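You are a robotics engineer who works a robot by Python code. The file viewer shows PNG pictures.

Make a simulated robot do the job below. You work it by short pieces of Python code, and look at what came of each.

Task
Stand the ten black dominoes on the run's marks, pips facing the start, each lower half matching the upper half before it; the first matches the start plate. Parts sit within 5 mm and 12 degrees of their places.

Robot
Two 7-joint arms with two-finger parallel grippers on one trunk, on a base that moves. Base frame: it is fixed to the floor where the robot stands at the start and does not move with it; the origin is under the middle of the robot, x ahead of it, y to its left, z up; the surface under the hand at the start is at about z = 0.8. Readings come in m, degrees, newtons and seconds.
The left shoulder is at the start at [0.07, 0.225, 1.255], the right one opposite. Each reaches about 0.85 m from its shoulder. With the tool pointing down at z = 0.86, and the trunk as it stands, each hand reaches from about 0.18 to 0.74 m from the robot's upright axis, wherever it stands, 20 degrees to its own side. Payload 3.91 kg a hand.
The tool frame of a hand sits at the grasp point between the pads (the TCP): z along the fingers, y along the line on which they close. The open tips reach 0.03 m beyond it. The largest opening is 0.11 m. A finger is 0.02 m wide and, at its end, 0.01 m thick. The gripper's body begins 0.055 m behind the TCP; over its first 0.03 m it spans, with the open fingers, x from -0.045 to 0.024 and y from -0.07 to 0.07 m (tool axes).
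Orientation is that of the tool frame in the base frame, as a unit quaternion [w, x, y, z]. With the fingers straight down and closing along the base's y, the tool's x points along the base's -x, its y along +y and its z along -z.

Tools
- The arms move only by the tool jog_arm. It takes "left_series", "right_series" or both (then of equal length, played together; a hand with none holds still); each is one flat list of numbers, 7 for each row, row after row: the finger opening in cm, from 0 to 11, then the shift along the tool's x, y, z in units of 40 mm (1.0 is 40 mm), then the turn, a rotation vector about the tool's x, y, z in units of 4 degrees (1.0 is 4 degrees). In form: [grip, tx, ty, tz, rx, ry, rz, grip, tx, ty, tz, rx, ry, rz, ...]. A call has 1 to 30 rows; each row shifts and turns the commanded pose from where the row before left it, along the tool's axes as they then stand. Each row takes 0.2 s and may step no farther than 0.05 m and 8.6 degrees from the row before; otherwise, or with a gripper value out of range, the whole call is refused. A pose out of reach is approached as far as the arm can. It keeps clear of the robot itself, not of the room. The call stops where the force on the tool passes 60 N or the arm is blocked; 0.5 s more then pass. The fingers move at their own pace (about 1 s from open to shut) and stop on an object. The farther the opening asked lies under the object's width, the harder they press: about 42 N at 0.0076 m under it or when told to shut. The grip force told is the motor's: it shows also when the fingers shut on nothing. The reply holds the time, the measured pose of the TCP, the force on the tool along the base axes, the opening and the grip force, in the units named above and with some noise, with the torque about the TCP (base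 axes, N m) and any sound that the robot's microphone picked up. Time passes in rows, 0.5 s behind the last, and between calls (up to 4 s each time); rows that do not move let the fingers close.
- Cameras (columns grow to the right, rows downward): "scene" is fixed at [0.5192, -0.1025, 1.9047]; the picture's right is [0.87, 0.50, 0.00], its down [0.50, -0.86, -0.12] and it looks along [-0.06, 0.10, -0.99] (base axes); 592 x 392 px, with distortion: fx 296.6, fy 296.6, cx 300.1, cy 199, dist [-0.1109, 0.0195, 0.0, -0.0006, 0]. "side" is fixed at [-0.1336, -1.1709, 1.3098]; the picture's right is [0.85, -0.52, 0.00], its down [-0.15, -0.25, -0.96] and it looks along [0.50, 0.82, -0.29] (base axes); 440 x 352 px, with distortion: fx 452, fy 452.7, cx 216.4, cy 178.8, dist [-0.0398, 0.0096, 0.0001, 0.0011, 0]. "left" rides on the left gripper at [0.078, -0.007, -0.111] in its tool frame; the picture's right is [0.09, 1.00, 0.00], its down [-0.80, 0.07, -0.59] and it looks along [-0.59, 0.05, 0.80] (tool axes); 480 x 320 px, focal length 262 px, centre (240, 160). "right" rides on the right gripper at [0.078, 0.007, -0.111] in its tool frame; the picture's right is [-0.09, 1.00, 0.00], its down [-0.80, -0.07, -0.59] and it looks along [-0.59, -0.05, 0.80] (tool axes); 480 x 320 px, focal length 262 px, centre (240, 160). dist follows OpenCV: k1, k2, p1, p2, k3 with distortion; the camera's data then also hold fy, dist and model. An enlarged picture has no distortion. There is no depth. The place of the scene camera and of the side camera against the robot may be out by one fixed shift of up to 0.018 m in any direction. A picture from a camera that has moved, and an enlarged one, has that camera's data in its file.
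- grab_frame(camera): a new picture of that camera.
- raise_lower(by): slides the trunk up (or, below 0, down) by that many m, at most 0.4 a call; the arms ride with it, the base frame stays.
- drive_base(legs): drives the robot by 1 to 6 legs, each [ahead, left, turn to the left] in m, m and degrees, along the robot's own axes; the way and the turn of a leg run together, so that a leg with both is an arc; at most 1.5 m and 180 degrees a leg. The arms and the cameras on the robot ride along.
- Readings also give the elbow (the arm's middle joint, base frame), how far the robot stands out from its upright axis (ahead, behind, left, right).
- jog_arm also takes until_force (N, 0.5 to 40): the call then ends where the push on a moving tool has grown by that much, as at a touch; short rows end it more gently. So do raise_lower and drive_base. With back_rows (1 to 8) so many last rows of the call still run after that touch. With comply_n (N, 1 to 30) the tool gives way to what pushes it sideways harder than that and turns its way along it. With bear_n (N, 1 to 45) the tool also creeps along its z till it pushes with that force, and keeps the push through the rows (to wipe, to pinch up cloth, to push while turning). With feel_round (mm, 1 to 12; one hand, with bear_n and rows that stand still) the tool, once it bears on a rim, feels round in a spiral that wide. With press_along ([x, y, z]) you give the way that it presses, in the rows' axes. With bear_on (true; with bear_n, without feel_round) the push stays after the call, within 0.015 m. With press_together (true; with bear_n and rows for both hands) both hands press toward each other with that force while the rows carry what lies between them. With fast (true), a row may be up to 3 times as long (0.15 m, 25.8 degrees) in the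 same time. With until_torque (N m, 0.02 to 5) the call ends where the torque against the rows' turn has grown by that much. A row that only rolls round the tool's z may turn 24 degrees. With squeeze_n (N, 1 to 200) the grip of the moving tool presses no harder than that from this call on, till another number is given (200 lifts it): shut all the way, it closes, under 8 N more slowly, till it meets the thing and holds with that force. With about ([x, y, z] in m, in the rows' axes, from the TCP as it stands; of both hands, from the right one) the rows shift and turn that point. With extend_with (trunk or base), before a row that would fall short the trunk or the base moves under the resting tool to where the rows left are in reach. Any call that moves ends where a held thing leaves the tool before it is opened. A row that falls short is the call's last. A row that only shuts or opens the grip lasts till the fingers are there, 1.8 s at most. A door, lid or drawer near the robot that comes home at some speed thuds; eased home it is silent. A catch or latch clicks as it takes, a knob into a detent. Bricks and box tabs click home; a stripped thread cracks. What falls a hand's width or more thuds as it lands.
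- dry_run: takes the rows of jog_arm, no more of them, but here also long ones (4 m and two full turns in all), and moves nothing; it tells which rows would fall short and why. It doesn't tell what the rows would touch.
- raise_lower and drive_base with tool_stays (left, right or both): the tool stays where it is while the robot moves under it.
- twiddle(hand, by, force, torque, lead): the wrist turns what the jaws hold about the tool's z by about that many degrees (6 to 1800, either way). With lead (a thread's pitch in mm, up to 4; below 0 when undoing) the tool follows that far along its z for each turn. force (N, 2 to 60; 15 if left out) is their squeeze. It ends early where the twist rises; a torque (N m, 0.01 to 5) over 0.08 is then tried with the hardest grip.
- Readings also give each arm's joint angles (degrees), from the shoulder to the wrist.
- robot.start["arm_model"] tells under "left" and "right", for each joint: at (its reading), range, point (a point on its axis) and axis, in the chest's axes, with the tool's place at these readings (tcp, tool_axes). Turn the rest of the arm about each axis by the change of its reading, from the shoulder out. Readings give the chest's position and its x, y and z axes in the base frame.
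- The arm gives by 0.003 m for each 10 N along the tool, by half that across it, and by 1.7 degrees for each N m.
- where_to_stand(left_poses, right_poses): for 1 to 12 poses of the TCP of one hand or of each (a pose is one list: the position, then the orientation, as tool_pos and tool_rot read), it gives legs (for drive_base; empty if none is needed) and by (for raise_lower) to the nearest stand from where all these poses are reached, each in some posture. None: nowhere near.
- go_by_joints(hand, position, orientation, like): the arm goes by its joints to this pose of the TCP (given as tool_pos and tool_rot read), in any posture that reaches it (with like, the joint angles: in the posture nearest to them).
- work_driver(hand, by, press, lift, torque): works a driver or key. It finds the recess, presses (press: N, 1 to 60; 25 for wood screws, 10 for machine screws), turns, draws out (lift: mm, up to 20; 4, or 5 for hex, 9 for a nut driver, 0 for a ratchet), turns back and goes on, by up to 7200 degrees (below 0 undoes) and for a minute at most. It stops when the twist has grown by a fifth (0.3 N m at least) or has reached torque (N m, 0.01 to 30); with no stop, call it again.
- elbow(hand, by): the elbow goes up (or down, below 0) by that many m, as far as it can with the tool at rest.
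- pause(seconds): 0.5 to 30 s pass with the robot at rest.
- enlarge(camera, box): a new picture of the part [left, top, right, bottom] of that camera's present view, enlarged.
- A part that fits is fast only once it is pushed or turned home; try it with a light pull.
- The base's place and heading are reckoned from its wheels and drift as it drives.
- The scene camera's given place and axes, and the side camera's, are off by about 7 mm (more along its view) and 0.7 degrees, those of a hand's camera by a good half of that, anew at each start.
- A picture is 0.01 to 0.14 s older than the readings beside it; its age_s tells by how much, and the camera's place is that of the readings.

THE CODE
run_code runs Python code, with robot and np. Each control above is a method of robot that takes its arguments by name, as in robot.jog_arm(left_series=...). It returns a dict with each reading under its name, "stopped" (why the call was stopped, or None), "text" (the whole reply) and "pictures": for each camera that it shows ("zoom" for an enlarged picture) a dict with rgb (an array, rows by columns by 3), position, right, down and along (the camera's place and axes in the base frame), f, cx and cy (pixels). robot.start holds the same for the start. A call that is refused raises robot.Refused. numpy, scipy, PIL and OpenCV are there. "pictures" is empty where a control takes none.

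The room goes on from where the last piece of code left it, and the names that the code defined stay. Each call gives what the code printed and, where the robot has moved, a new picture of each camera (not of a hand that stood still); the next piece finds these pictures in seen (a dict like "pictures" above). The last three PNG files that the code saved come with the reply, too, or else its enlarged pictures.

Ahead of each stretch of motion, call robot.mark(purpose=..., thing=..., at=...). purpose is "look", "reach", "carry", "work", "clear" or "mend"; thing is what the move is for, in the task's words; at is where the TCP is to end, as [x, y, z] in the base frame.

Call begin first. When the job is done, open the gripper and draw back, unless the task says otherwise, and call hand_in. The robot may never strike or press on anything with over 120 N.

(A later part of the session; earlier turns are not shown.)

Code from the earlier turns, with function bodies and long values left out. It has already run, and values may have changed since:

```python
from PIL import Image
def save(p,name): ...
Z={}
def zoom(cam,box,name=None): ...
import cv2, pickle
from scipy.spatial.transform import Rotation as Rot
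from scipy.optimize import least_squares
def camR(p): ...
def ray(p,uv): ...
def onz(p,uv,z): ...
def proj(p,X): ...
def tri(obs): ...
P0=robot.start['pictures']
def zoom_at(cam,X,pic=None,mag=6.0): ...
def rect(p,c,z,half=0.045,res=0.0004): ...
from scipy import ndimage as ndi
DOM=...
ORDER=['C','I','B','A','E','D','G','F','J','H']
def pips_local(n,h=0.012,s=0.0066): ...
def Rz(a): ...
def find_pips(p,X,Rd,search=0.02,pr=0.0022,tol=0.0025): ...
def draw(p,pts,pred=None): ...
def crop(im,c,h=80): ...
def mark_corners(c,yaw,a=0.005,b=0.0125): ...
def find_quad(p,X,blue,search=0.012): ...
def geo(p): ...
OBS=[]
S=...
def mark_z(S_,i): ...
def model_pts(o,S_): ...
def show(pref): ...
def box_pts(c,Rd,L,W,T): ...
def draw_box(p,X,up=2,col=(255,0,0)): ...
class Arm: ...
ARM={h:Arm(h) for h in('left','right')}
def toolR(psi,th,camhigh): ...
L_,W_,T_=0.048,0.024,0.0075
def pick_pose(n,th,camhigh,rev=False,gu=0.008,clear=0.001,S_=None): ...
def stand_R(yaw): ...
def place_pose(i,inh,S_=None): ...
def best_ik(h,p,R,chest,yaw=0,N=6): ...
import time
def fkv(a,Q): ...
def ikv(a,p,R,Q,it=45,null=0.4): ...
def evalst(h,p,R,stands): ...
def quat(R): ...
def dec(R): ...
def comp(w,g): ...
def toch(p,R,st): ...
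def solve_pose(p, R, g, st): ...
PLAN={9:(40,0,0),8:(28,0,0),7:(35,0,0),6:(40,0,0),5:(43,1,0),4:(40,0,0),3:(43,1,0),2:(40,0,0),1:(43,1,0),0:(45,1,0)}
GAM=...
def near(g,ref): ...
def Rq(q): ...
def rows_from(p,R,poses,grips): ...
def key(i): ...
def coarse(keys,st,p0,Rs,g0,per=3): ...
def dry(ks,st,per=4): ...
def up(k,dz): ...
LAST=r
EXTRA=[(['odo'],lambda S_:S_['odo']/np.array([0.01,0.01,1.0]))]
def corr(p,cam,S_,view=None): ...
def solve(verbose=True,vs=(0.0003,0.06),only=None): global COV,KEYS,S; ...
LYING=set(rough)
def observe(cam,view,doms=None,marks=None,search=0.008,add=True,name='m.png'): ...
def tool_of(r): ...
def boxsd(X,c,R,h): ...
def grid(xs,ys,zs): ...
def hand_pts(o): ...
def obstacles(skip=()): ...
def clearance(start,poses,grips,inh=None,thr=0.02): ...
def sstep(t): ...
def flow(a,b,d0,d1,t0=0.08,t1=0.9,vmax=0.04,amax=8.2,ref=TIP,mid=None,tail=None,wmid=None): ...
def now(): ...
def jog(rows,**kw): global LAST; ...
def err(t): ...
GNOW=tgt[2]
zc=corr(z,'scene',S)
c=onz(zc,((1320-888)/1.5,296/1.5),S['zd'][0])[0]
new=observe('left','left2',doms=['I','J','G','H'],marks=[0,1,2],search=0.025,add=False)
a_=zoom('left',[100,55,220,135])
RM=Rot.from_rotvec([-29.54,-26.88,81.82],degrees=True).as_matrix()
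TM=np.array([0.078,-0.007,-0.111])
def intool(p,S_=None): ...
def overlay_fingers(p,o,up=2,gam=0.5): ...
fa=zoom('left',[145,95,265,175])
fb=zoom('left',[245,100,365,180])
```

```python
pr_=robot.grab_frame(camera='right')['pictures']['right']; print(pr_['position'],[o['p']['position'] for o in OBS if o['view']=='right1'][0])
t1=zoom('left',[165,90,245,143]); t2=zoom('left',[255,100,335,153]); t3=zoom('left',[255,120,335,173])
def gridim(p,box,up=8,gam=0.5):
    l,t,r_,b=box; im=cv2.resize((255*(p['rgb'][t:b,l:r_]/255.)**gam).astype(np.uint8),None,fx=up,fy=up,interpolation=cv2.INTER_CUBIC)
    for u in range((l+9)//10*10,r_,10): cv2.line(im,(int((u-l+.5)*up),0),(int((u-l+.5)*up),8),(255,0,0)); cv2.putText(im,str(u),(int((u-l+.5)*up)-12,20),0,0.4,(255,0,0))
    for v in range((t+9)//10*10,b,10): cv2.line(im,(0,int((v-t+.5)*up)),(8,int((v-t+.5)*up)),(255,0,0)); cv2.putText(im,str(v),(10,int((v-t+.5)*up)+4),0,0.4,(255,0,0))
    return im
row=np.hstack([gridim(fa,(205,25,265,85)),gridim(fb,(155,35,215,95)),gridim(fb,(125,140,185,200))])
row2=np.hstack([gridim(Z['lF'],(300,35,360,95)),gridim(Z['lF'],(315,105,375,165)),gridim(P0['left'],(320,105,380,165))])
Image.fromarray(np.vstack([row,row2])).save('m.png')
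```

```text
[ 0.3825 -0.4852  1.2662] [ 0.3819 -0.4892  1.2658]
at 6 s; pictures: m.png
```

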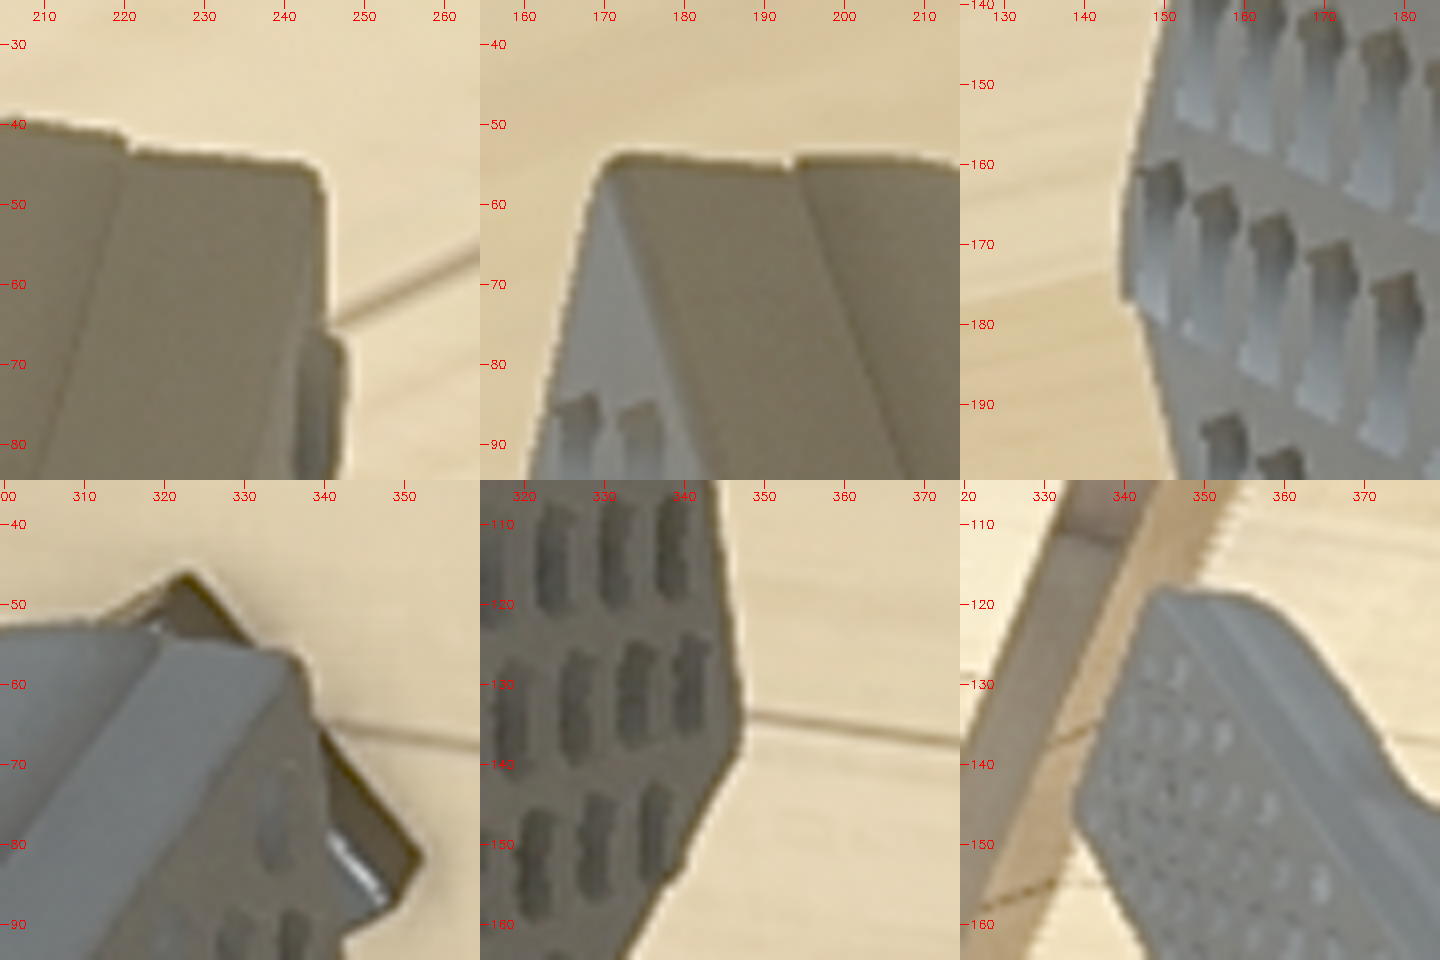

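```python
FO=[(geo(fa),-1,0.0443,'near',(245.2,45.3),1),(geo(fb),1,0.0443,'near',(169.7,53.5),1),(geo(fb),1,0.0443,'far',(145.3,171),3),
    (geo(Z['lF']),-1,0.110,'near',(337.3,56),1),(geo(Z['lF']),-1,0.110,'far',(347.8,137.5),1.2),(geo(P0['left']),1,0.110,'near',(343.8,117.9),0.6),(geo(P0['left']),1,0.110,'far',(333.6,146.3),0.7),
    (geo(fa),-1,0.0443,'notch',(220.5,43.0),1),(geo(fb),1,0.0443,'notch',(193.3,55.5),1),(geo(Z['lF']),-1,0.110,'notch',(319.5,54.3),1)]
S['fin']=np.array([0.01,0.0005,0.03,0.003]); S['tm']=np.zeros(3)
def fres(S_):
    w,dy,z,dn=S_['fin']; out=[]
    for p,s,o,kind,uv,sg in FO:
        X=np.array([-w if kind=='far' else w,s*(o/2+dy+(dn if kind=='notch' else 0)),z])-S_['tm']
        out+=list((proj(intool(p,S_),X)[0]-uv)/sg)
    return np.r_[out,(S_['fin']-[0.01,0.0005,0.03,0.003])/[0.001,0.001,0.0008,0.002],S_['tm']/0.0004]
EXTRA=EXTRA[:1]+[(['fin','c_left','tm'],fres)]
solve(vs=(0.0007,0.12)); print(fres(S).round(1)); show('fin'); show('tm'); show('z'); show('c_l'); show('hs'); show('ab'); show('v_'); show('d_H'); show('m_9'); show('m_5')
```

```text
rms {'scene0': 0.13, 'side0': 0.15, 'left0': 0.05, 'right0': 0.12, 'left1': 0.13, 'right1': 0.14, 'left2': 0.27}
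[-0.3 -0.2 -0.  -0.3 -0.4 -0.7  0.1  0.3 -0.1  0.3 -0.1  0.4 -0.3  0.2 -0.4 -0.   0.3 -0.2  0.9  0.5 -0.2  0.3 -0.9  0.2 -0.2 -0.1  0.5]
fin [0.0098 0.0008 0.0293 0.0034] +- [0.0001 0.0002 0.0007 0.0001]
tm [-0.0001 -0.0001  0.0002] +- [0.0004 0.0004 0.0004]
zd [0.8083] +- [0.0009]
zb [0.812] +- [0.0009]
zs [0.8191 0.8261 0.8332 0.8261 0.8191] +- [0.0009 0.0009 0.0009 0.0009 0.0009]
c_left [-0.0033  0.0003  0.0061  0.083   0.0569 -0.2786] +- [0.0005 0.0006 0.0008 0.074  0.0921 0.0661]
hs [0.0123 0.0068] +- [0. 0.]
ab [0.0058 0.0138] +- [0. 0.]
v_left0 [ 0.0004 -0.0004  0.0002 -0.0172  0.0122  0.0852] +- [0.0006 0.0006 0.0005 0.0765 0.081  0.0881]
v_right0 [-0.0004  0.0003  0.0001 -0.0231 -0.0357 -0.0288] +- [0.0006 0.0006 0.0006 0.094  0.0923 0.0929]
v_left1 [-0.0003  0.0003 -0.0002  0.0255  0.0315  0.0216] +- [0.0005 0.0005 0.0005 0.0827 0.0694 0.0754]
v_right1 [ 0.0003 -0.0002  0.0004  0.0495  0.0239  0.0337] +- [0.0006 0.0006 0.0006 0.096  0.093  0.0921]
v_left2 [-0.0001  0.0003 -0.0003 -0.0023 -0.0436 -0.0756] +- [0.0006 0.0006 0.0006 0.0739 0.0763 0.0606]
d_H [  0.5303   0.1201 131.8146] +- [0.0007 0.0007 0.2504]
d_H0 [  0.5996   0.0994 123.8141] +- [0.0007 0.0007 0.1172]
m_9 [  0.5445  -0.3901 -93.7818] +- [0.0009 0.0011 0.1349]
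m_5 [  0.5526  -0.2698 -93.7739] +- [0.0008 0.0009 0.1329]
at 6 s; pictures: none, as the robot has not moved
```

```python
pI=zoom('left',[118,60,198,113]); pJ=zoom('left',[96,90,176,143]); ims=[]
for n,p in(('I',pI),('J',pJ)):
    pc=corr(p,'left',S,'left2'); x,y,a=S['d_'+n]
    im=cv2.resize((255*(p['rgb']/255.)**0.55).astype(np.uint8),None,fx=2,fy=2,interpolation=cv2.INTER_CUBIC)
    uv=(proj(pc,box_pts([x,y,S['zd'][0]-0.0002],Rz(a),0.048,0.024,0.0075))+.5)*2-.5
    for e in [(0,1),(1,2),(2,3),(3,0),(4,5),(5,6),(6,7),(7,4),(0,4),(1,5),(2,6),(3,7)]:
        cv2.line(im,tuple(np.round(uv[e[0]]*16).astype(int)),tuple(np.round(uv[e[1]]*16).astype(int)),(255,0,0),1,cv2.LINE_AA,4)
    ims.append(im)
Image.fromarray(np.hstack(ims)).save('m.png')
def cam_tool(cam='left'):
    p=robot.grab_frame(camera=cam)['pictures'][cam]; R=camR(p)@RM.T; return p['position']-R@TM,R
pc_,Rc_=cam_tool(); pt,Rt=tool_of(LAST); print(pc_,pt,Rot.from_matrix(Rc_@Rt.T).as_rotvec(degrees=True))
```

```text
[0.58177488 0.11972897 0.87221619] [0.5841 0.1194 0.8734] [0.04869367 0.00246909 0.04274632]
at 6 s; pictures: m.png
```

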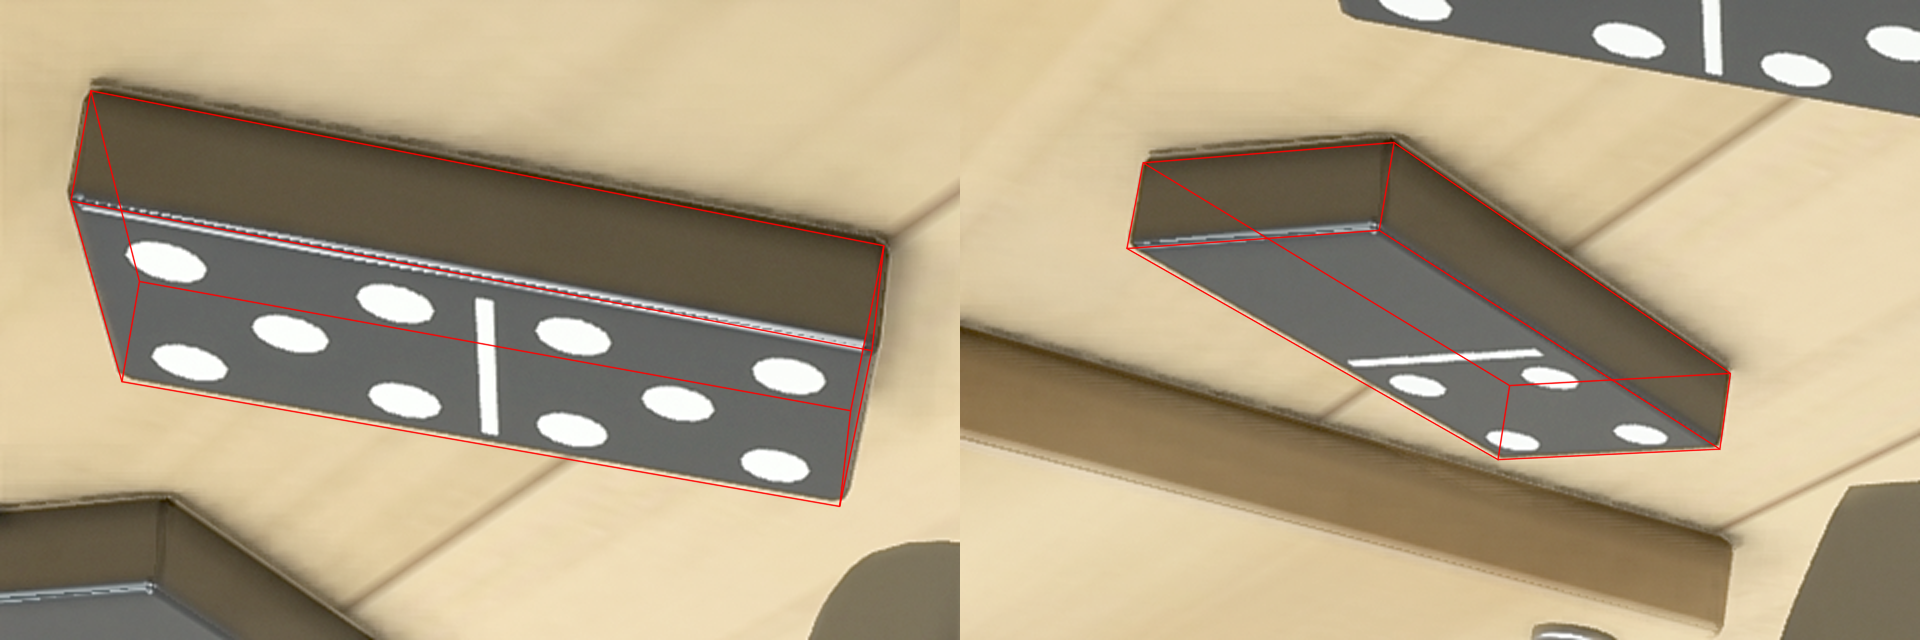

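```python
new=observe('right','right2',doms=[],search=0.012,name=None)
solve(vs=(0.001,0.12)); show('v_')
for v in('right1','right2'):
    o=[o for o in OBS if o['view']==v][0]; q=corr(o['p'],'right',S,v); print(v,o['p']['position'],o['p']['along'],o['p']['right'],'fit',q['position'].round(4),q['along'].round(4),q['right'].round(4))
show('z'); show('c_l')
```

```text
mark:3 n4 off [ 1.2 -1.4] shape 0.09 
mark:4 n4 off [ 1.2 -1.4] shape 0.08 
mark:5 n4 off [ 1.1 -1.4] shape 0.12 
mark:6 n4 off [ 1.1 -1.4] shape 0.11 
mark:7 n4 off [ 1.1 -1.5] shape 0.13 
mark:8 n4 off [ 1.  -1.5] shape 0.09 
mark:9 n4 off [ 0.9 -1.6] shape 0.09 
rms {'scene0': 0.13, 'side0': 0.15, 'left0': 0.05, 'right0': 0.12, 'left1': 0.13, 'right1': 0.13, 'left2': 0.27, 'right2': 0.11}
v_left0 [ 0.0003 -0.0005  0.0002 -0.0177  0.0265  0.0654] +- [0.0008 0.0008 0.0007 0.0768 0.0805 0.088 ]
v_right0 [-0.0003  0.0004  0.0001  0.0108 -0.0545 -0.0354] +- [0.0008 0.0008 0.0007 0.0864 0.0856 0.0871]
v_left1 [-0.0001  0.0002 -0.0003  0.0304  0.0285  0.0329] +- [0.0007 0.0007 0.0006 0.084  0.0696 0.0762]
v_right1 [ 0.0007 -0.0005  0.0004  0.0849  0.008   0.0628] +- [0.0007 0.0007 0.0007 0.089  0.0825 0.0755]
v_left2 [-0.0001  0.0005 -0.0004 -0.0027 -0.0518 -0.0708] +- [0.0008 0.0008 0.0008 0.074  0.0775 0.0607]
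v_right2 [-0.0006  0.0003  0.0005 -0.073   0.0392 -0.0242] +- [0.0007 0.0007 0.0007 0.089  0.0826 0.0755]
right1 [ 0.3819 -0.4892  1.2658] [ 0.557  -0.2041 -0.8051] [ 0.3428  0.9394 -0.0011] fit [ 0.3881 -0.4927  1.2589] [ 0.553  -0.2037 -0.8079] [ 0.3445  0.9388 -0.0009]
right2 [ 0.3825 -0.4852  1.2662] [ 0.5539 -0.2055 -0.8068] [ 0.344   0.9389 -0.003 ] fit [ 0.3889 -0.4901  1.2597] [ 0.5522 -0.2053 -0.808 ] [ 0.3443  0.9389 -0.0033]
zd [0.8086] +- [0.0011]
zb [0.8123] +- [0.0011]
zs [0.8194 0.8264 0.8334 0.8264 0.8194] +- [0.0011 0.0011 0.0011 0.0011 0.0011]
c_left [-0.0033  0.0003  0.0061  0.0837  0.0562 -0.2814] +- [0.0005 0.0006 0.0009 0.0741 0.0931 0.0667]
at 6 s; pictures: 226_zoom.png, 227_zoom.png, 228_zoom.png
```

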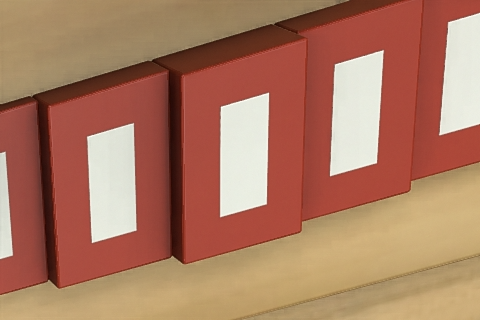

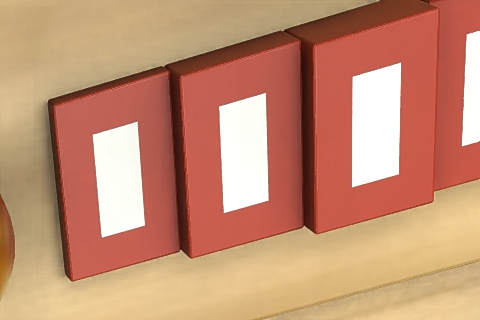

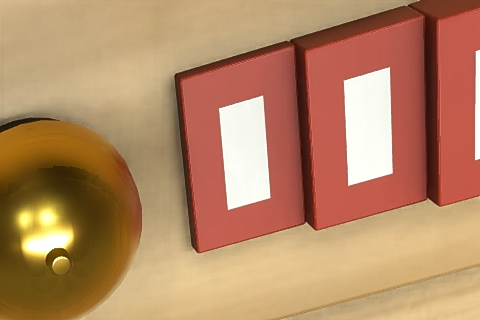

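```python
T_=0.0078; PIPH=0.0003
def pick_pose(n,th,camhigh,rev=False,gu=0.008,clear=0.0012,S_=None):
    S_=S_ or S; x,y,a=S_['d_'+n]; a=a+180*rev; Rd=Rz(a); zt=S_['zd'][0]-T_-PIPH
    R=toolR(a+180,th,camhigh); corner=np.array([-0.0098 if camhigh else 0.0098,0,0.0293])
    c=np.array([x,y,zt+clear])+Rd[:,0]*gu
    p=c-R@corner; cd=np.array([x,y,zt+T_/2])
    return p,R,(R.T@(cd-p),R.T@Rd)
def view_tool(view):
    o=[o for o in OBS if o['view']==view][0]; q=corr(o['p'],'left',S,view); t=intool(o['p'])
    R=camR(q)@camR(t).T; return q['position']-R@(t['position']+S['tm']),R
CUR=view_tool('left2'); print(CUR[0],tool_of(LAST)[0])
def now(): return CUR[0],CUR[1],near(dec(CUR[1])[1],GNOW)
def run(ps,gs,tgt,purpose,thing,check=True,**kw):
    global CUR,GNOW
    rows=rows_from(*CUR,ps,gs)
    if check:
        t=robot.dry_run(left_series=rows)['text']
        if not t.startswith('every row'): print('NOT RUN:',t); return None
    robot.mark(purpose=purpose,thing=thing,at=[round(float(v),4) for v in ps[-1][0]])
    r=jog(rows,**kw); GNOW=tgt[2]; err(ps[-1])
    CUR=ps[-1] if r['stopped'] is None else tool_of(r)
    return r
def name(n): return 'the %d-%d domino'%DOM[n][:2]
tgt=up(key(9)[0],0.02)
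ps=flow(now(),tgt,np.array([-0.02,0,0]),np.array([0.005,0,0.02]),t0=0,t1=0.8,vmax=0.025); gs=[4.4]*len(ps)
print(len(ps),clearance(CUR,ps,gs,thr=0.03))
r=run(ps,gs,tgt,'reach',name('H'))
```

```text
[0.58137825 0.11999086 0.8729092 ] [0.5841 0.1194 0.8734]
5 finger-lyH 16.0@4; finger-table 20.2@4
t 7.3 stopped None pos [0.5196, 0.1318, 0.8519] F [1.1, -0.4, 0.0] open 0.0447 0.1 q [85.7, 103.8, -127.1, 101.9, -16.9, 17.4, 55.3] chest [0.0416, -0.2214, 1.2588]
["left joints allow a turn about the tool's z of: [230.0, -150.0]"]
miss mm [ 2.3 -2.8  1.4] deg [0.11 0.14 0.12]
at 7 s; pictures: scene, left, side
```

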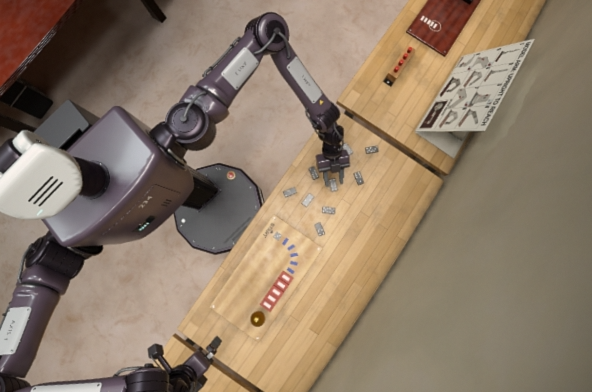

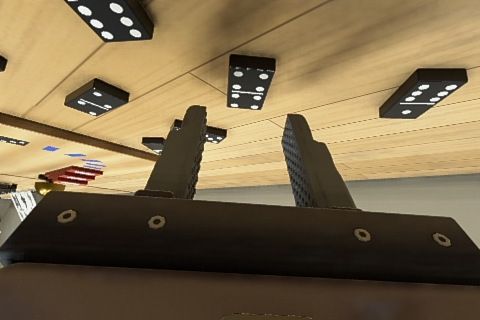

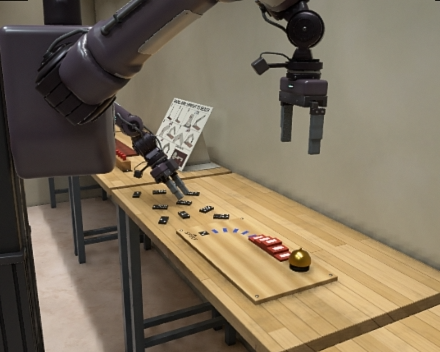

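```python
FO=[(p,s,0.0447 if o<0.05 else 0.1101,k,uv,sg) for p,s,o,k,uv,sg in FO]
VS=(0.0009,0.1); NV=2
def localize(doms=None,marks=None,search=0.006,quiet=False):
    global NV,CUR
    NV+=1; v='left%d'%NV; t0=time.time()
    new=observe('left',v,doms=doms,marks=marks,search=search)
    if not new: print('nothing seen'); return
    solve(vs=VS,verbose=False); p,R=view_tool(v)
    e=np.concatenate([(proj(corr(o['p'],'left',S,v),model_pts(o,S))-o['uv']).ravel() for o in new])
    print(v,'rms %.2f'%np.sqrt(np.mean(e**2)),'seen-planned mm',((p-CUR[0])*1000).round(1),'deg',Rot.from_matrix(R@CUR[1].T).as_rotvec(degrees=True).round(2),'seen-reading',((p-tool_of(LAST)[0])*1000).round(1),'v',S['v_'+v].round(4),'%.0fs'%(time.time()-t0))
    CUR=(p,R); return v
localize(marks=[0,1]); show('z'); show('c_l'); show('hs'); show('d_H'); print(key(9)[0][0]-CUR[0])
```

```text
dom:D n6 off [0.4 1.3] shape 0.25 
dom:E n7 off [-2.7  1. ] shape 0.45 
dom:G n4 off [0.2 0.6] shape 0.16 
dom:H n8 off [-1.1  0.8] shape 0.28 
mark:0 n4 off [ 0.1 -0.1] shape 0.12 
mark:1 n4 off [-0.  -0.1] shape 0.24 
left3 rms 0.27 seen-planned mm [ 0.9 -1.6  1.7] deg [0.   0.13 0.07] seen-reading [-1.4  1.2  0.3] v [ 0.0004  0.     -0.0014 -0.021   0.0746 -0.068 ] 13s
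zd [0.8089] +- [0.0009]
zb [0.8125] +- [0.0009]
zs [0.8196 0.8266 0.8336 0.8266 0.8196] +- [0.0009 0.0008 0.0008 0.0008 0.0009]
c_left [-0.0034  0.0004  0.0065  0.0816  0.0909 -0.2963] +- [0.0004 0.0006 0.0008 0.0546 0.0813 0.0553]
hs [0.0123 0.0068] +- [0. 0.]
d_H [  0.5306   0.1191 131.7211] +- [0.0007 0.0007 0.1048]
d_H0 [  0.5998   0.0986 123.8066] +- [0.0007 0.0007 0.1081]
[-0.00041625  0.00052071 -0.02136059]
at 7 s; pictures: m.png
```

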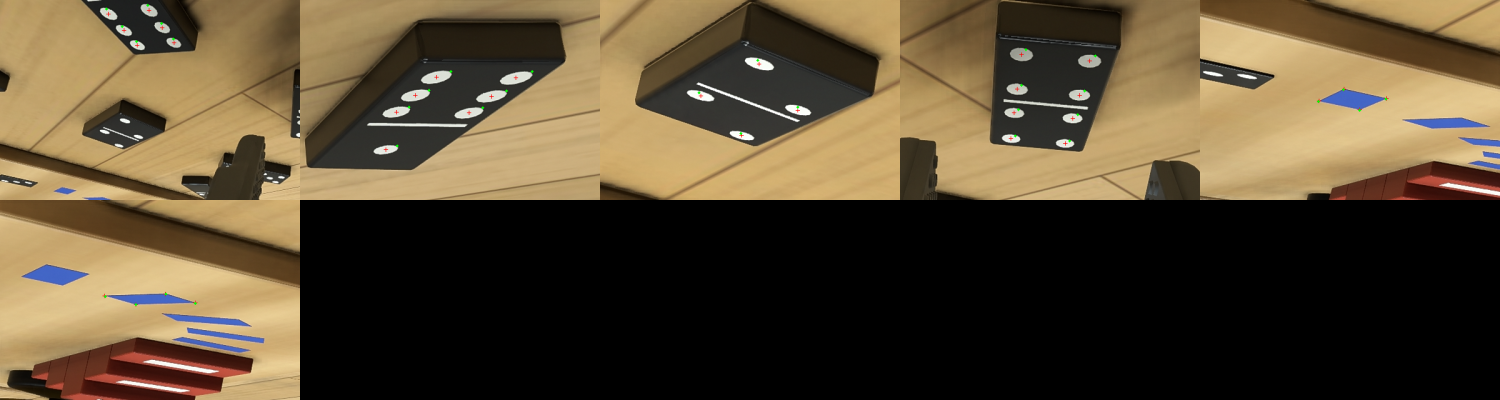

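```python
def line(a,b,fr):
    rv=Rot.from_matrix(a[1].T@b[1]).as_rotvec()
    return [(a[0]+(b[0]-a[0])*f,a[1]@Rot.from_rotvec(rv*min(1,f*1.5)).as_matrix()) for f in fr]
def grasp(i):
    k=key(i)[0]; ps=line(CUR,k,[0.35,0.7,0.92,1,1,1]); gs=[4.0,3.6,3.6,3.6,3.6,0]
    print(clearance(CUR,ps[:5],gs[:5],thr=0.02))
    return run(ps,gs,k,'reach',name(ORDER[i]),squeeze_n=15)
r=grasp(9)
```

```text
finger-table 0.2@3; finger-lyH 6.0@1
t 9.9 stopped None pos [0.5177, 0.1319, 0.8287] F [-0.6, -0.2, 0.8] open 0.0237 12.7 q [81.9, 99.4, -129.8, 98.9, -9.5, 18.2, 57.1] chest [0.042, -0.2196, 1.2572]
["left joints allow a turn about the tool's z of: [230.0, -120.0]"]
miss mm [-0.  -1.7 -2.1] deg [-0.01  0.11 -0.25]
at 10 s; pictures: scene, left, side
```

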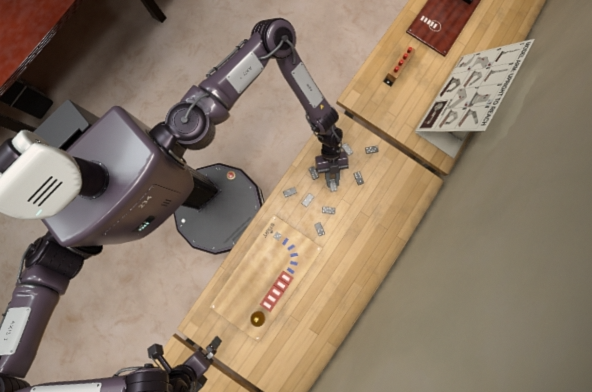

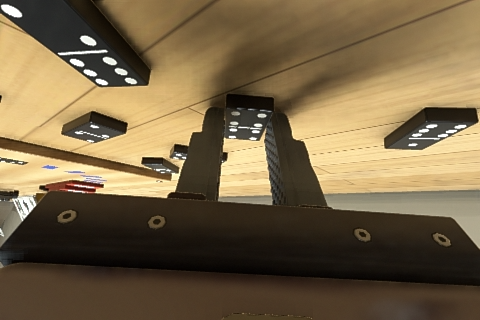

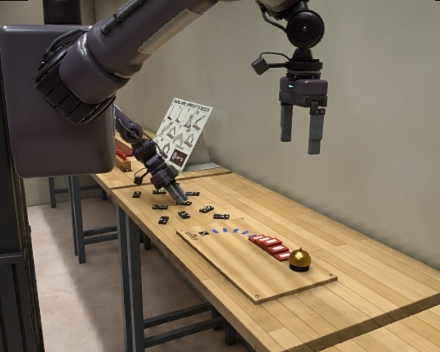

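```python
EDG=[(0,1),(1,2),(2,3),(3,0),(4,5),(5,6),(6,7),(7,4),(0,4),(1,5),(2,6),(3,7)]
def wire(im,q,X,up,col=(255,0,0)):
    uv=(proj(q,X)+.5)*up-.5
    for e in EDG: cv2.line(im,tuple(np.round(uv[e[0]]*16).astype(int)),tuple(np.round(uv[e[1]]*16).astype(int)),col,1,cv2.LINE_AA,4)
def bright(p,up=2,g=0.55): return cv2.resize((255*(p['rgb']/255.)**g).astype(np.uint8),None,fx=up,fy=up,interpolation=cv2.INTER_CUBIC)
def tcam(p):
    q=intool(p); q['position']=q['position']+S['tm']; return q
def inhand(n,inh,sig=(0.002,3.0),name='h.png'):
    base=robot.grab_frame(camera='left')['pictures']['left']; bq=tcam(base)
    top=lambda c,R:c+R[:,2]*(T_/2)
    B=box_pts(top(*inh),inh[1],L_,W_,T_); uv=proj(bq,B); span=np.ptp(uv,axis=0)+22; mag=float(np.clip(min(480/span[0],320/span[1]),2,6))
    c=(uv.min(0)+uv.max(0))/2; w,h=480/mag,320/mag
    p=robot.enlarge(camera='left',box=[int(c[0]-w/2),max(0,int(c[1]-h/2)),int(c[0]+w/2),max(0,int(c[1]-h/2))+int(h)])['pictures']['zoom']; q=tcam(p)
    PL=pips_local(n,*S['hs'])+[0,0,T_/2+PIPH]
    d=find_pips(q,inh[0]+PL@inh[1].T,inh[1],search=0.004,tol=0.003)
    idx=list(d); U=np.array([d[i] for i in idx])
    def pose(x): return inh[0]+inh[1]@x[:3],inh[1]@Rot.from_rotvec(x[3:],degrees=True).as_matrix()
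    def res(x):
        c,R=pose(x); e=((proj(q,c+PL[idx]@R.T)-U)/0.35).ravel() if idx else []
        return np.r_[e,x[0]/sig[0],c[1]/0.0004,x[2]/sig[0],x[3]/0.5,x[4]/sig[1],x[5]/0.5]
    s=least_squares(res,np.zeros(6),x_scale=[.001]*3+[1]*3,loss='soft_l1',f_scale=2); out=pose(s.x); sd=np.sqrt(np.diag(np.linalg.inv(s.jac.T@s.jac)))
    print('in hand: pips',len(idx),'of',len(PL),'shift(u,v,n) mm',(s.x[:3]*1000).round(2),'turn',s.x[3:].round(2),'sd',(sd*[1000,1000,1000,1,1,1]).round(2),'rms px %.2f'%(np.sqrt(np.mean(res(s.x)[:-6]**2))*0.35 if idx else -1))
    im=bright(p); wire(im,q,box_pts(top(*out),out[1],L_,W_,T_),2)
    for u in U: cv2.drawMarker(im,tuple(np.round((u+.5)*2-.5).astype(int)),(0,0,255),cv2.MARKER_CROSS,7,1)
    Image.fromarray(im).save(name); return out
LYING.discard('H')
INH0=pick_pose('H',*PLAN[9])[2]; INH=inhand('H',INH0)
localize(doms=['E','G','D'],marks=[0])
p,R=CUR; print('corner height over table',(p+R@[0.0098,0,0.0293])[2]-(S['zd'][0]-T_-PIPH),'domino centre',p+R@INH[0],S['d_H'],S['zd'][0]-PIPH-T_/2)
```

```text
in hand: pips 8 of 8 shift(u,v,n) mm [-1.67 -0.25  0.26] turn [ 0.33  0.2  -0.38] sd [0.42 0.04 0.16 0.15 0.1  0.1 ] rms px 0.44
dom:E n7 off [-0.6  0.3] shape 0.07 
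dom:G n4 off [-0.8  0.4] shape 0.11 
dom:D n7 off [-0.9  0.3] shape 0.16 
mark:0 n4 off [-0.6  0.3] shape 0.18 
left4 rms 0.18 seen-planned mm [-1.1 -1.4 -0.8] deg [-0.04  0.05 -0.26] seen-reading [-1.1  0.2  1.3] v [ 0.0006 -0.0003  0.0001 -0.0225 -0.0314  0.0196] 8s
corner height over table 0.0002713673375754899 domino centre [0.53067869 0.11652733 0.804216  ] [  0.53041481   0.11902283 131.7374139 ] 0.8048810105751406
at 10 s; pictures: h.png, m.png
```

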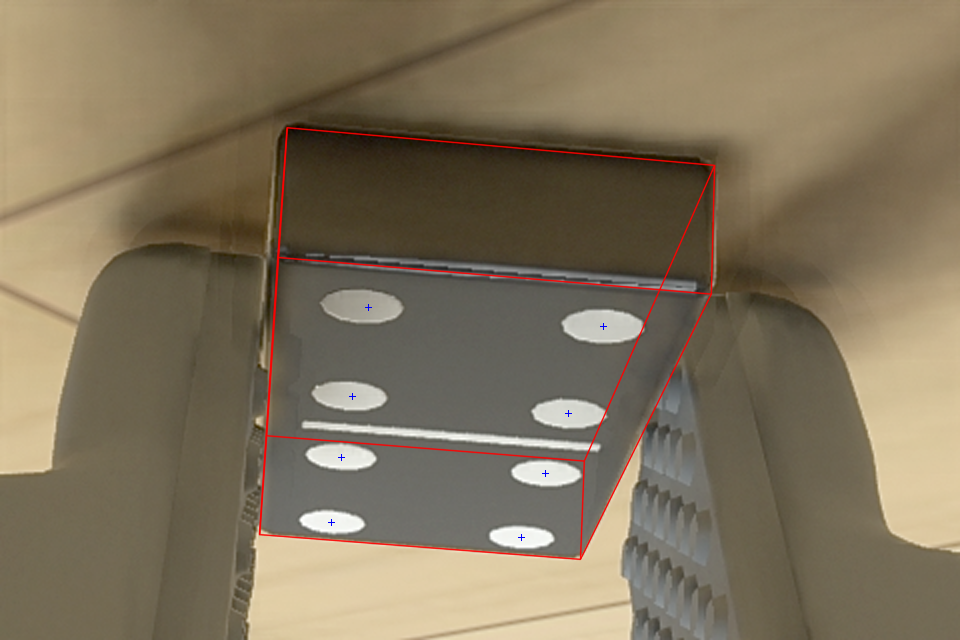

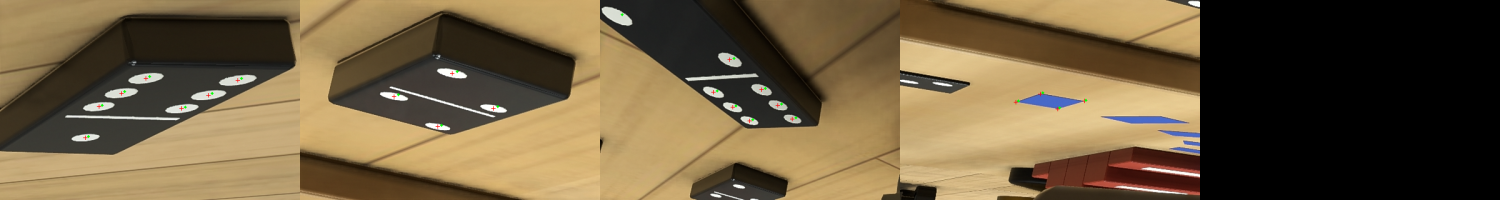

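```python
_find0=find_pips
def find_pips(p,X,Rd,search=0.02,pr=0.0022,tol=0.0025):
    d=_find0(p,X,Rd,search,pr,tol); g=cv2.GaussianBlur(p['rgb'].astype(float).mean(2),(0,0),0.7); out={}
    an=np.linspace(0,2*np.pi,32,endpoint=False); D=np.c_[np.cos(an),np.sin(an)]; rr=np.linspace(0.55,1.45,46)*pr
    for i,u in d.items():
        J=np.array([(proj(p,X[i]+Rd[:,k]*1e-3)-proj(p,X[i]-Rd[:,k]*1e-3))[0]/2e-3 for k in(0,1)]).T
        if np.linalg.svd(J)[1][1]*pr<3.0: out[i]=u; continue
        ok=True
        for it in range(2):
            s=u+(D[:,None]*rr[None,:,None])@J.T; v=ndi.map_coordinates(g,[s[...,1],s[...,0]],order=1,mode='nearest')
            dv=-np.gradient(v,axis=1); w=np.maximum(dv-0.5*dv.max(1,keepdims=True),0)+1e-9; r_=(w@rr)/w.sum(1)
            A=np.c_[D,np.ones(32),np.cos(2*an),np.sin(2*an)]; c=np.linalg.lstsq(A,r_,rcond=None)[0]; u=u+J@c[:2]
        if np.std(r_-A@c)<0.05*pr: out[i]=u
    return out
INH=inhand('H',INH0)
def carry_plan(i,inh,h=0.012,lift=0.09,back=0.04,over=0.07,**kw):
    p2,R2=place_pose(i,inh); tgt=(p2+[0,0,h],R2,near(dec(R2)[1],GAM[i][1])); t=Rz(S['m_%d'%i][2])[:,0]
    ps=flow(now(),tgt,np.array([0,0,lift]),np.array([0,0,over])-t*back,ref=inh[0],**kw); return ps,tgt
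def qpath(ps):
    a=ARM['left']; q=np.radians(LAST['left_joint angles']); C=np.array(LAST['chest axes']).T
    C=np.array(LAST['chest axes']); C=C if abs(C[1,0]-np.sin(np.radians(-15)))<0.1 else C.T
    c=np.array(LAST['chest position']); out=[]
    for p,R in ps:
        q,e=a.ik(C.T@(p-c),C.T@R,q,it=15,null=0.1); out.append(np.r_[np.degrees(q),e*1000])
    return np.array(out)
ps,tgt=carry_plan(9,INH,t0=0.06,t1=0.88); gs=[0]*len(ps)
print(len(ps),clearance(CUR,ps,[2.4]*len(ps),INH,thr=0.035))
print(np.c_[np.array([p+R@INH[0] for p,R in ps]).round(3),qpath(ps).round(0)])
print(robot.dry_run(left_series=rows_from(*CUR,ps[:30],gs))['text'])
```

```text
in hand: pips 8 of 8 shift(u,v,n) mm [ 0.12 -0.08  0.92] turn [ 0.11 -0.02 -0.02] sd [0.32 0.03 0.12 0.14 0.08 0.07] rms px 0.07
32 finger-table 2.6@0; held-table 3.0@0; held-step8 11.9@31; held-step9 12.0@31; held-board 19.1@31; held-step7 20.7@29; finger-step8 22.3@31; finger-lyD 25.8@0; finger-bell 27.0@31; held-bell 28.0@31; finger-step9 28.3@31; finger-step7 33.8@29; held-step6 34.0@28
[[   0.529    0.116    0.815   72.     100.    -120.     100.     -10.      18.      58.       0.   ]
 [   0.53     0.103    0.832   66.     101.    -111.     104.     -12.      16.      58.       0.   ]
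 [   0.531    0.083    0.845   62.     101.    -105.     107.     -14.      15.      52.       0.   ]
 [   0.531    0.066    0.852   58.     101.     -99.     109.     -15.      14.      45.       0.   ]
 [   0.532    0.051    0.858   55.     100.     -95.     110.     -17.      14.      39.       0.   ]
 [   0.532    0.036    0.863   53.      99.     -91.     112.     -18.      13.      32.       0.   ]
 [   0.533    0.021    0.867   51.      98.     -88.     112.     -20.      13.      26.       0.   ]
 [   0.534    0.007    0.871   49.      97.     -85.     113.     -21.      12.      19.       0.   ]
 [   0.534   -0.008    0.874   48.      96.     -83.     114.     -23.      12.      12.       0.   ]
 [   0.535   -0.022    0.877   47.      94.     -80.     114.     -24.      12.       5.       0.   ]
 [   0.535   -0.037    0.88    46.      93.     -78.     114.     -26.      11.      -1.       0.   ]
 [   0.536   -0.051    0.882   46.      91.     -76.     114.     -28.      11.      -8.       0.   ]
 [   0.536   -0.065    0.884   45.      89.     -75.     114.     -29.      11.     -15.       0.   ]
 [   0.537   -0.08     0.886   45.      87.     -73.     114.     -31.      10.     -22.       0.   ]
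 [   0.537   -0.094    0.888   45.      85.     -72.     113.     -32.      10.     -30.       0.   ]
 [   0.538   -0.109    0.889   45.      83.     -71.     113.     -34.      10.     -37.       0.   ]
 [   0.538   -0.123    0.891   46.      80.     -71.     112.     -35.      10.     -44.       0.   ]
 [   0.539   -0.138    0.892   46.      78.     -70.     111.     -37.       9.     -51.       0.   ]
 [   0.539   -0.153    0.893   47.      76.     -70.     111.     -38.       9.     -58.       0.   ]
 [   0.54    -0.169    0.893   48.      73.     -70.     109.     -39.       9.     -66.       0.   ]
 [   0.54    -0.184    0.894   49.      70.     -70.     108.     -40.       9.     -73.       0.   ]
 [   0.541   -0.2      0.894   50.      68.     -70.     107.     -41.       9.     -80.       0.   ]
 [   0.541   -0.217    0.894   51.      65.     -71.     106.     -41.       9.     -88.       0.   ]
 [   0.542   -0.234    0.894   52.      62.     -72.     104.     -41.       9.     -95.       0.   ]
 [   0.542   -0.252    0.893   53.      59.     -73.     102.     -41.       9.    -102.       0.   ]
 [   0.543   -0.27     0.892   55.      56.     -75.     100.     -41.      10.    -109.       0.   ]
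 [   0.543   -0.291    0.89    57.      53.     -77.      98.     -40.      10.    -117.       0.   ]
 [   0.544   -0.315    0.887   59.      49.     -80.      95.     -39.      10.    -123.       0.   ]
 [   0.545   -0.35     0.879   61.      43.     -83.      90.     -37.      10.    -129.       0.   ]
 [   0.545   -0.375    0.869   61.      38.     -85.      87.     -35.      10.    -129.       0.   ]
 [   0.545   -0.385    0.861   62.      36.     -87.      85.     -33.      10.    -128.       0.   ]
 [   0.545   -0.389    0.856   62.      35.     -89.      84.     -32.      10.    -128.       0.   ]]
every row is in reach
at 10 s; pictures: scene, side, h.png
```

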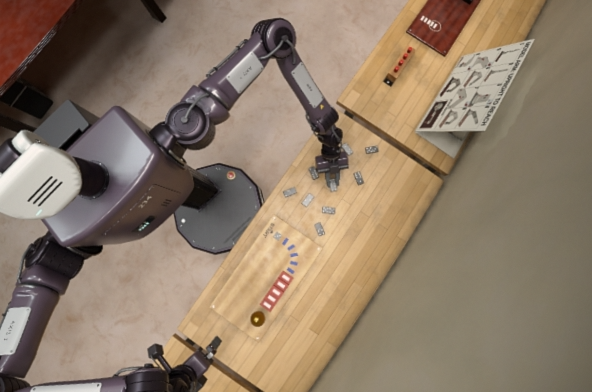

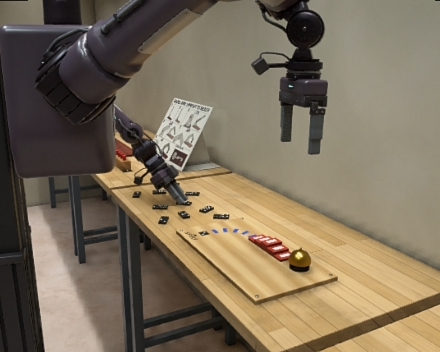

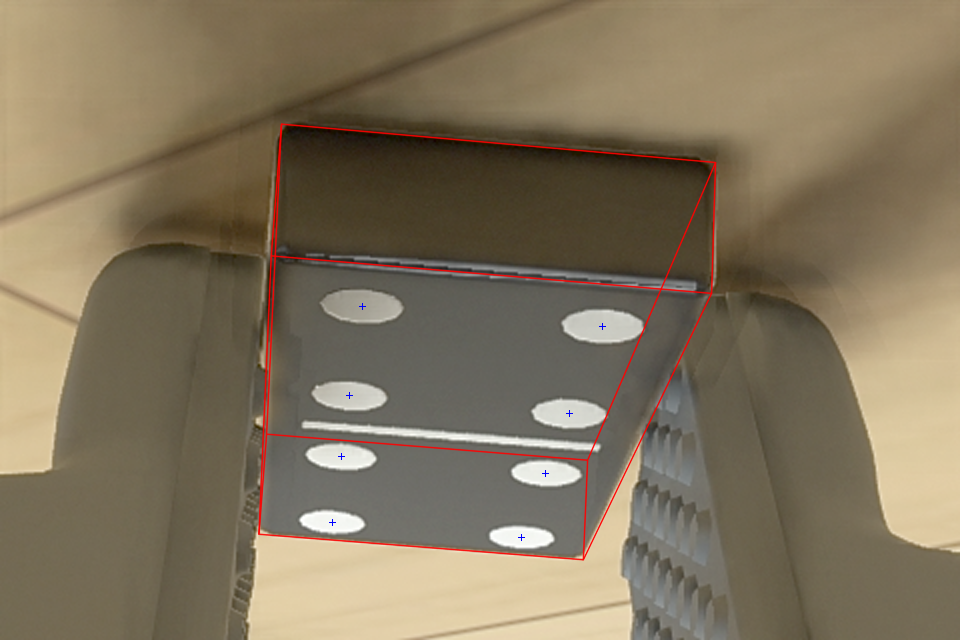

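```python
ps,tgt=carry_plan(9,INH,lift=0.13,over=0.11,back=0.03,t0=0.0,t1=0.95,amax=8.5); gs=[0]*len(ps)
print(len(ps),clearance(CUR,ps,[2.4]*len(ps),INH,thr=0.03))
print(np.array([p+R@INH[0] for p,R in ps])[[0,1,2,3,10,20,-5,-4,-3,-2,-1]].round(3))
if len(ps)<=30: r=run(ps,gs,tgt,'carry',name('H'))
```

```text
30 finger-table 2.8@0; held-table 3.1@0; held-step9 12.0@29; held-step8 12.2@29; held-board 19.1@29; finger-step8 22.3@29; finger-lyD 25.9@0; finger-bell 27.0@29; held-bell 28.0@29; finger-step9 28.3@29
[[ 0.529  0.117  0.815]
 [ 0.53   0.108  0.836]
 [ 0.53   0.091  0.854]
 [ 0.531  0.075  0.867]
 [ 0.535 -0.045  0.909]
 [ 0.541 -0.227  0.922]
 [ 0.544 -0.332  0.903]
 [ 0.545 -0.359  0.89 ]
 [ 0.545 -0.38   0.873]
 [ 0.545 -0.387  0.862]
 [ 0.545 -0.389  0.856]]
t 16.9 stopped None pos [0.5511, -0.3628, 0.8721] F [0.8, 0.0, -0.7] open 0.0237 12.7 q [75.7, 34.8, -109.5, 86.1, -17.2, 13.9, -116.4] chest [0.0435, -0.2229, 1.2593]
["left joints allow a turn about the tool's z of: [80.0, -350.0]"]
miss mm [ 4.5  1.5 -2.8] deg [ 0.11 -0.07  0.35]
at 17 s; pictures: scene, left, side
```

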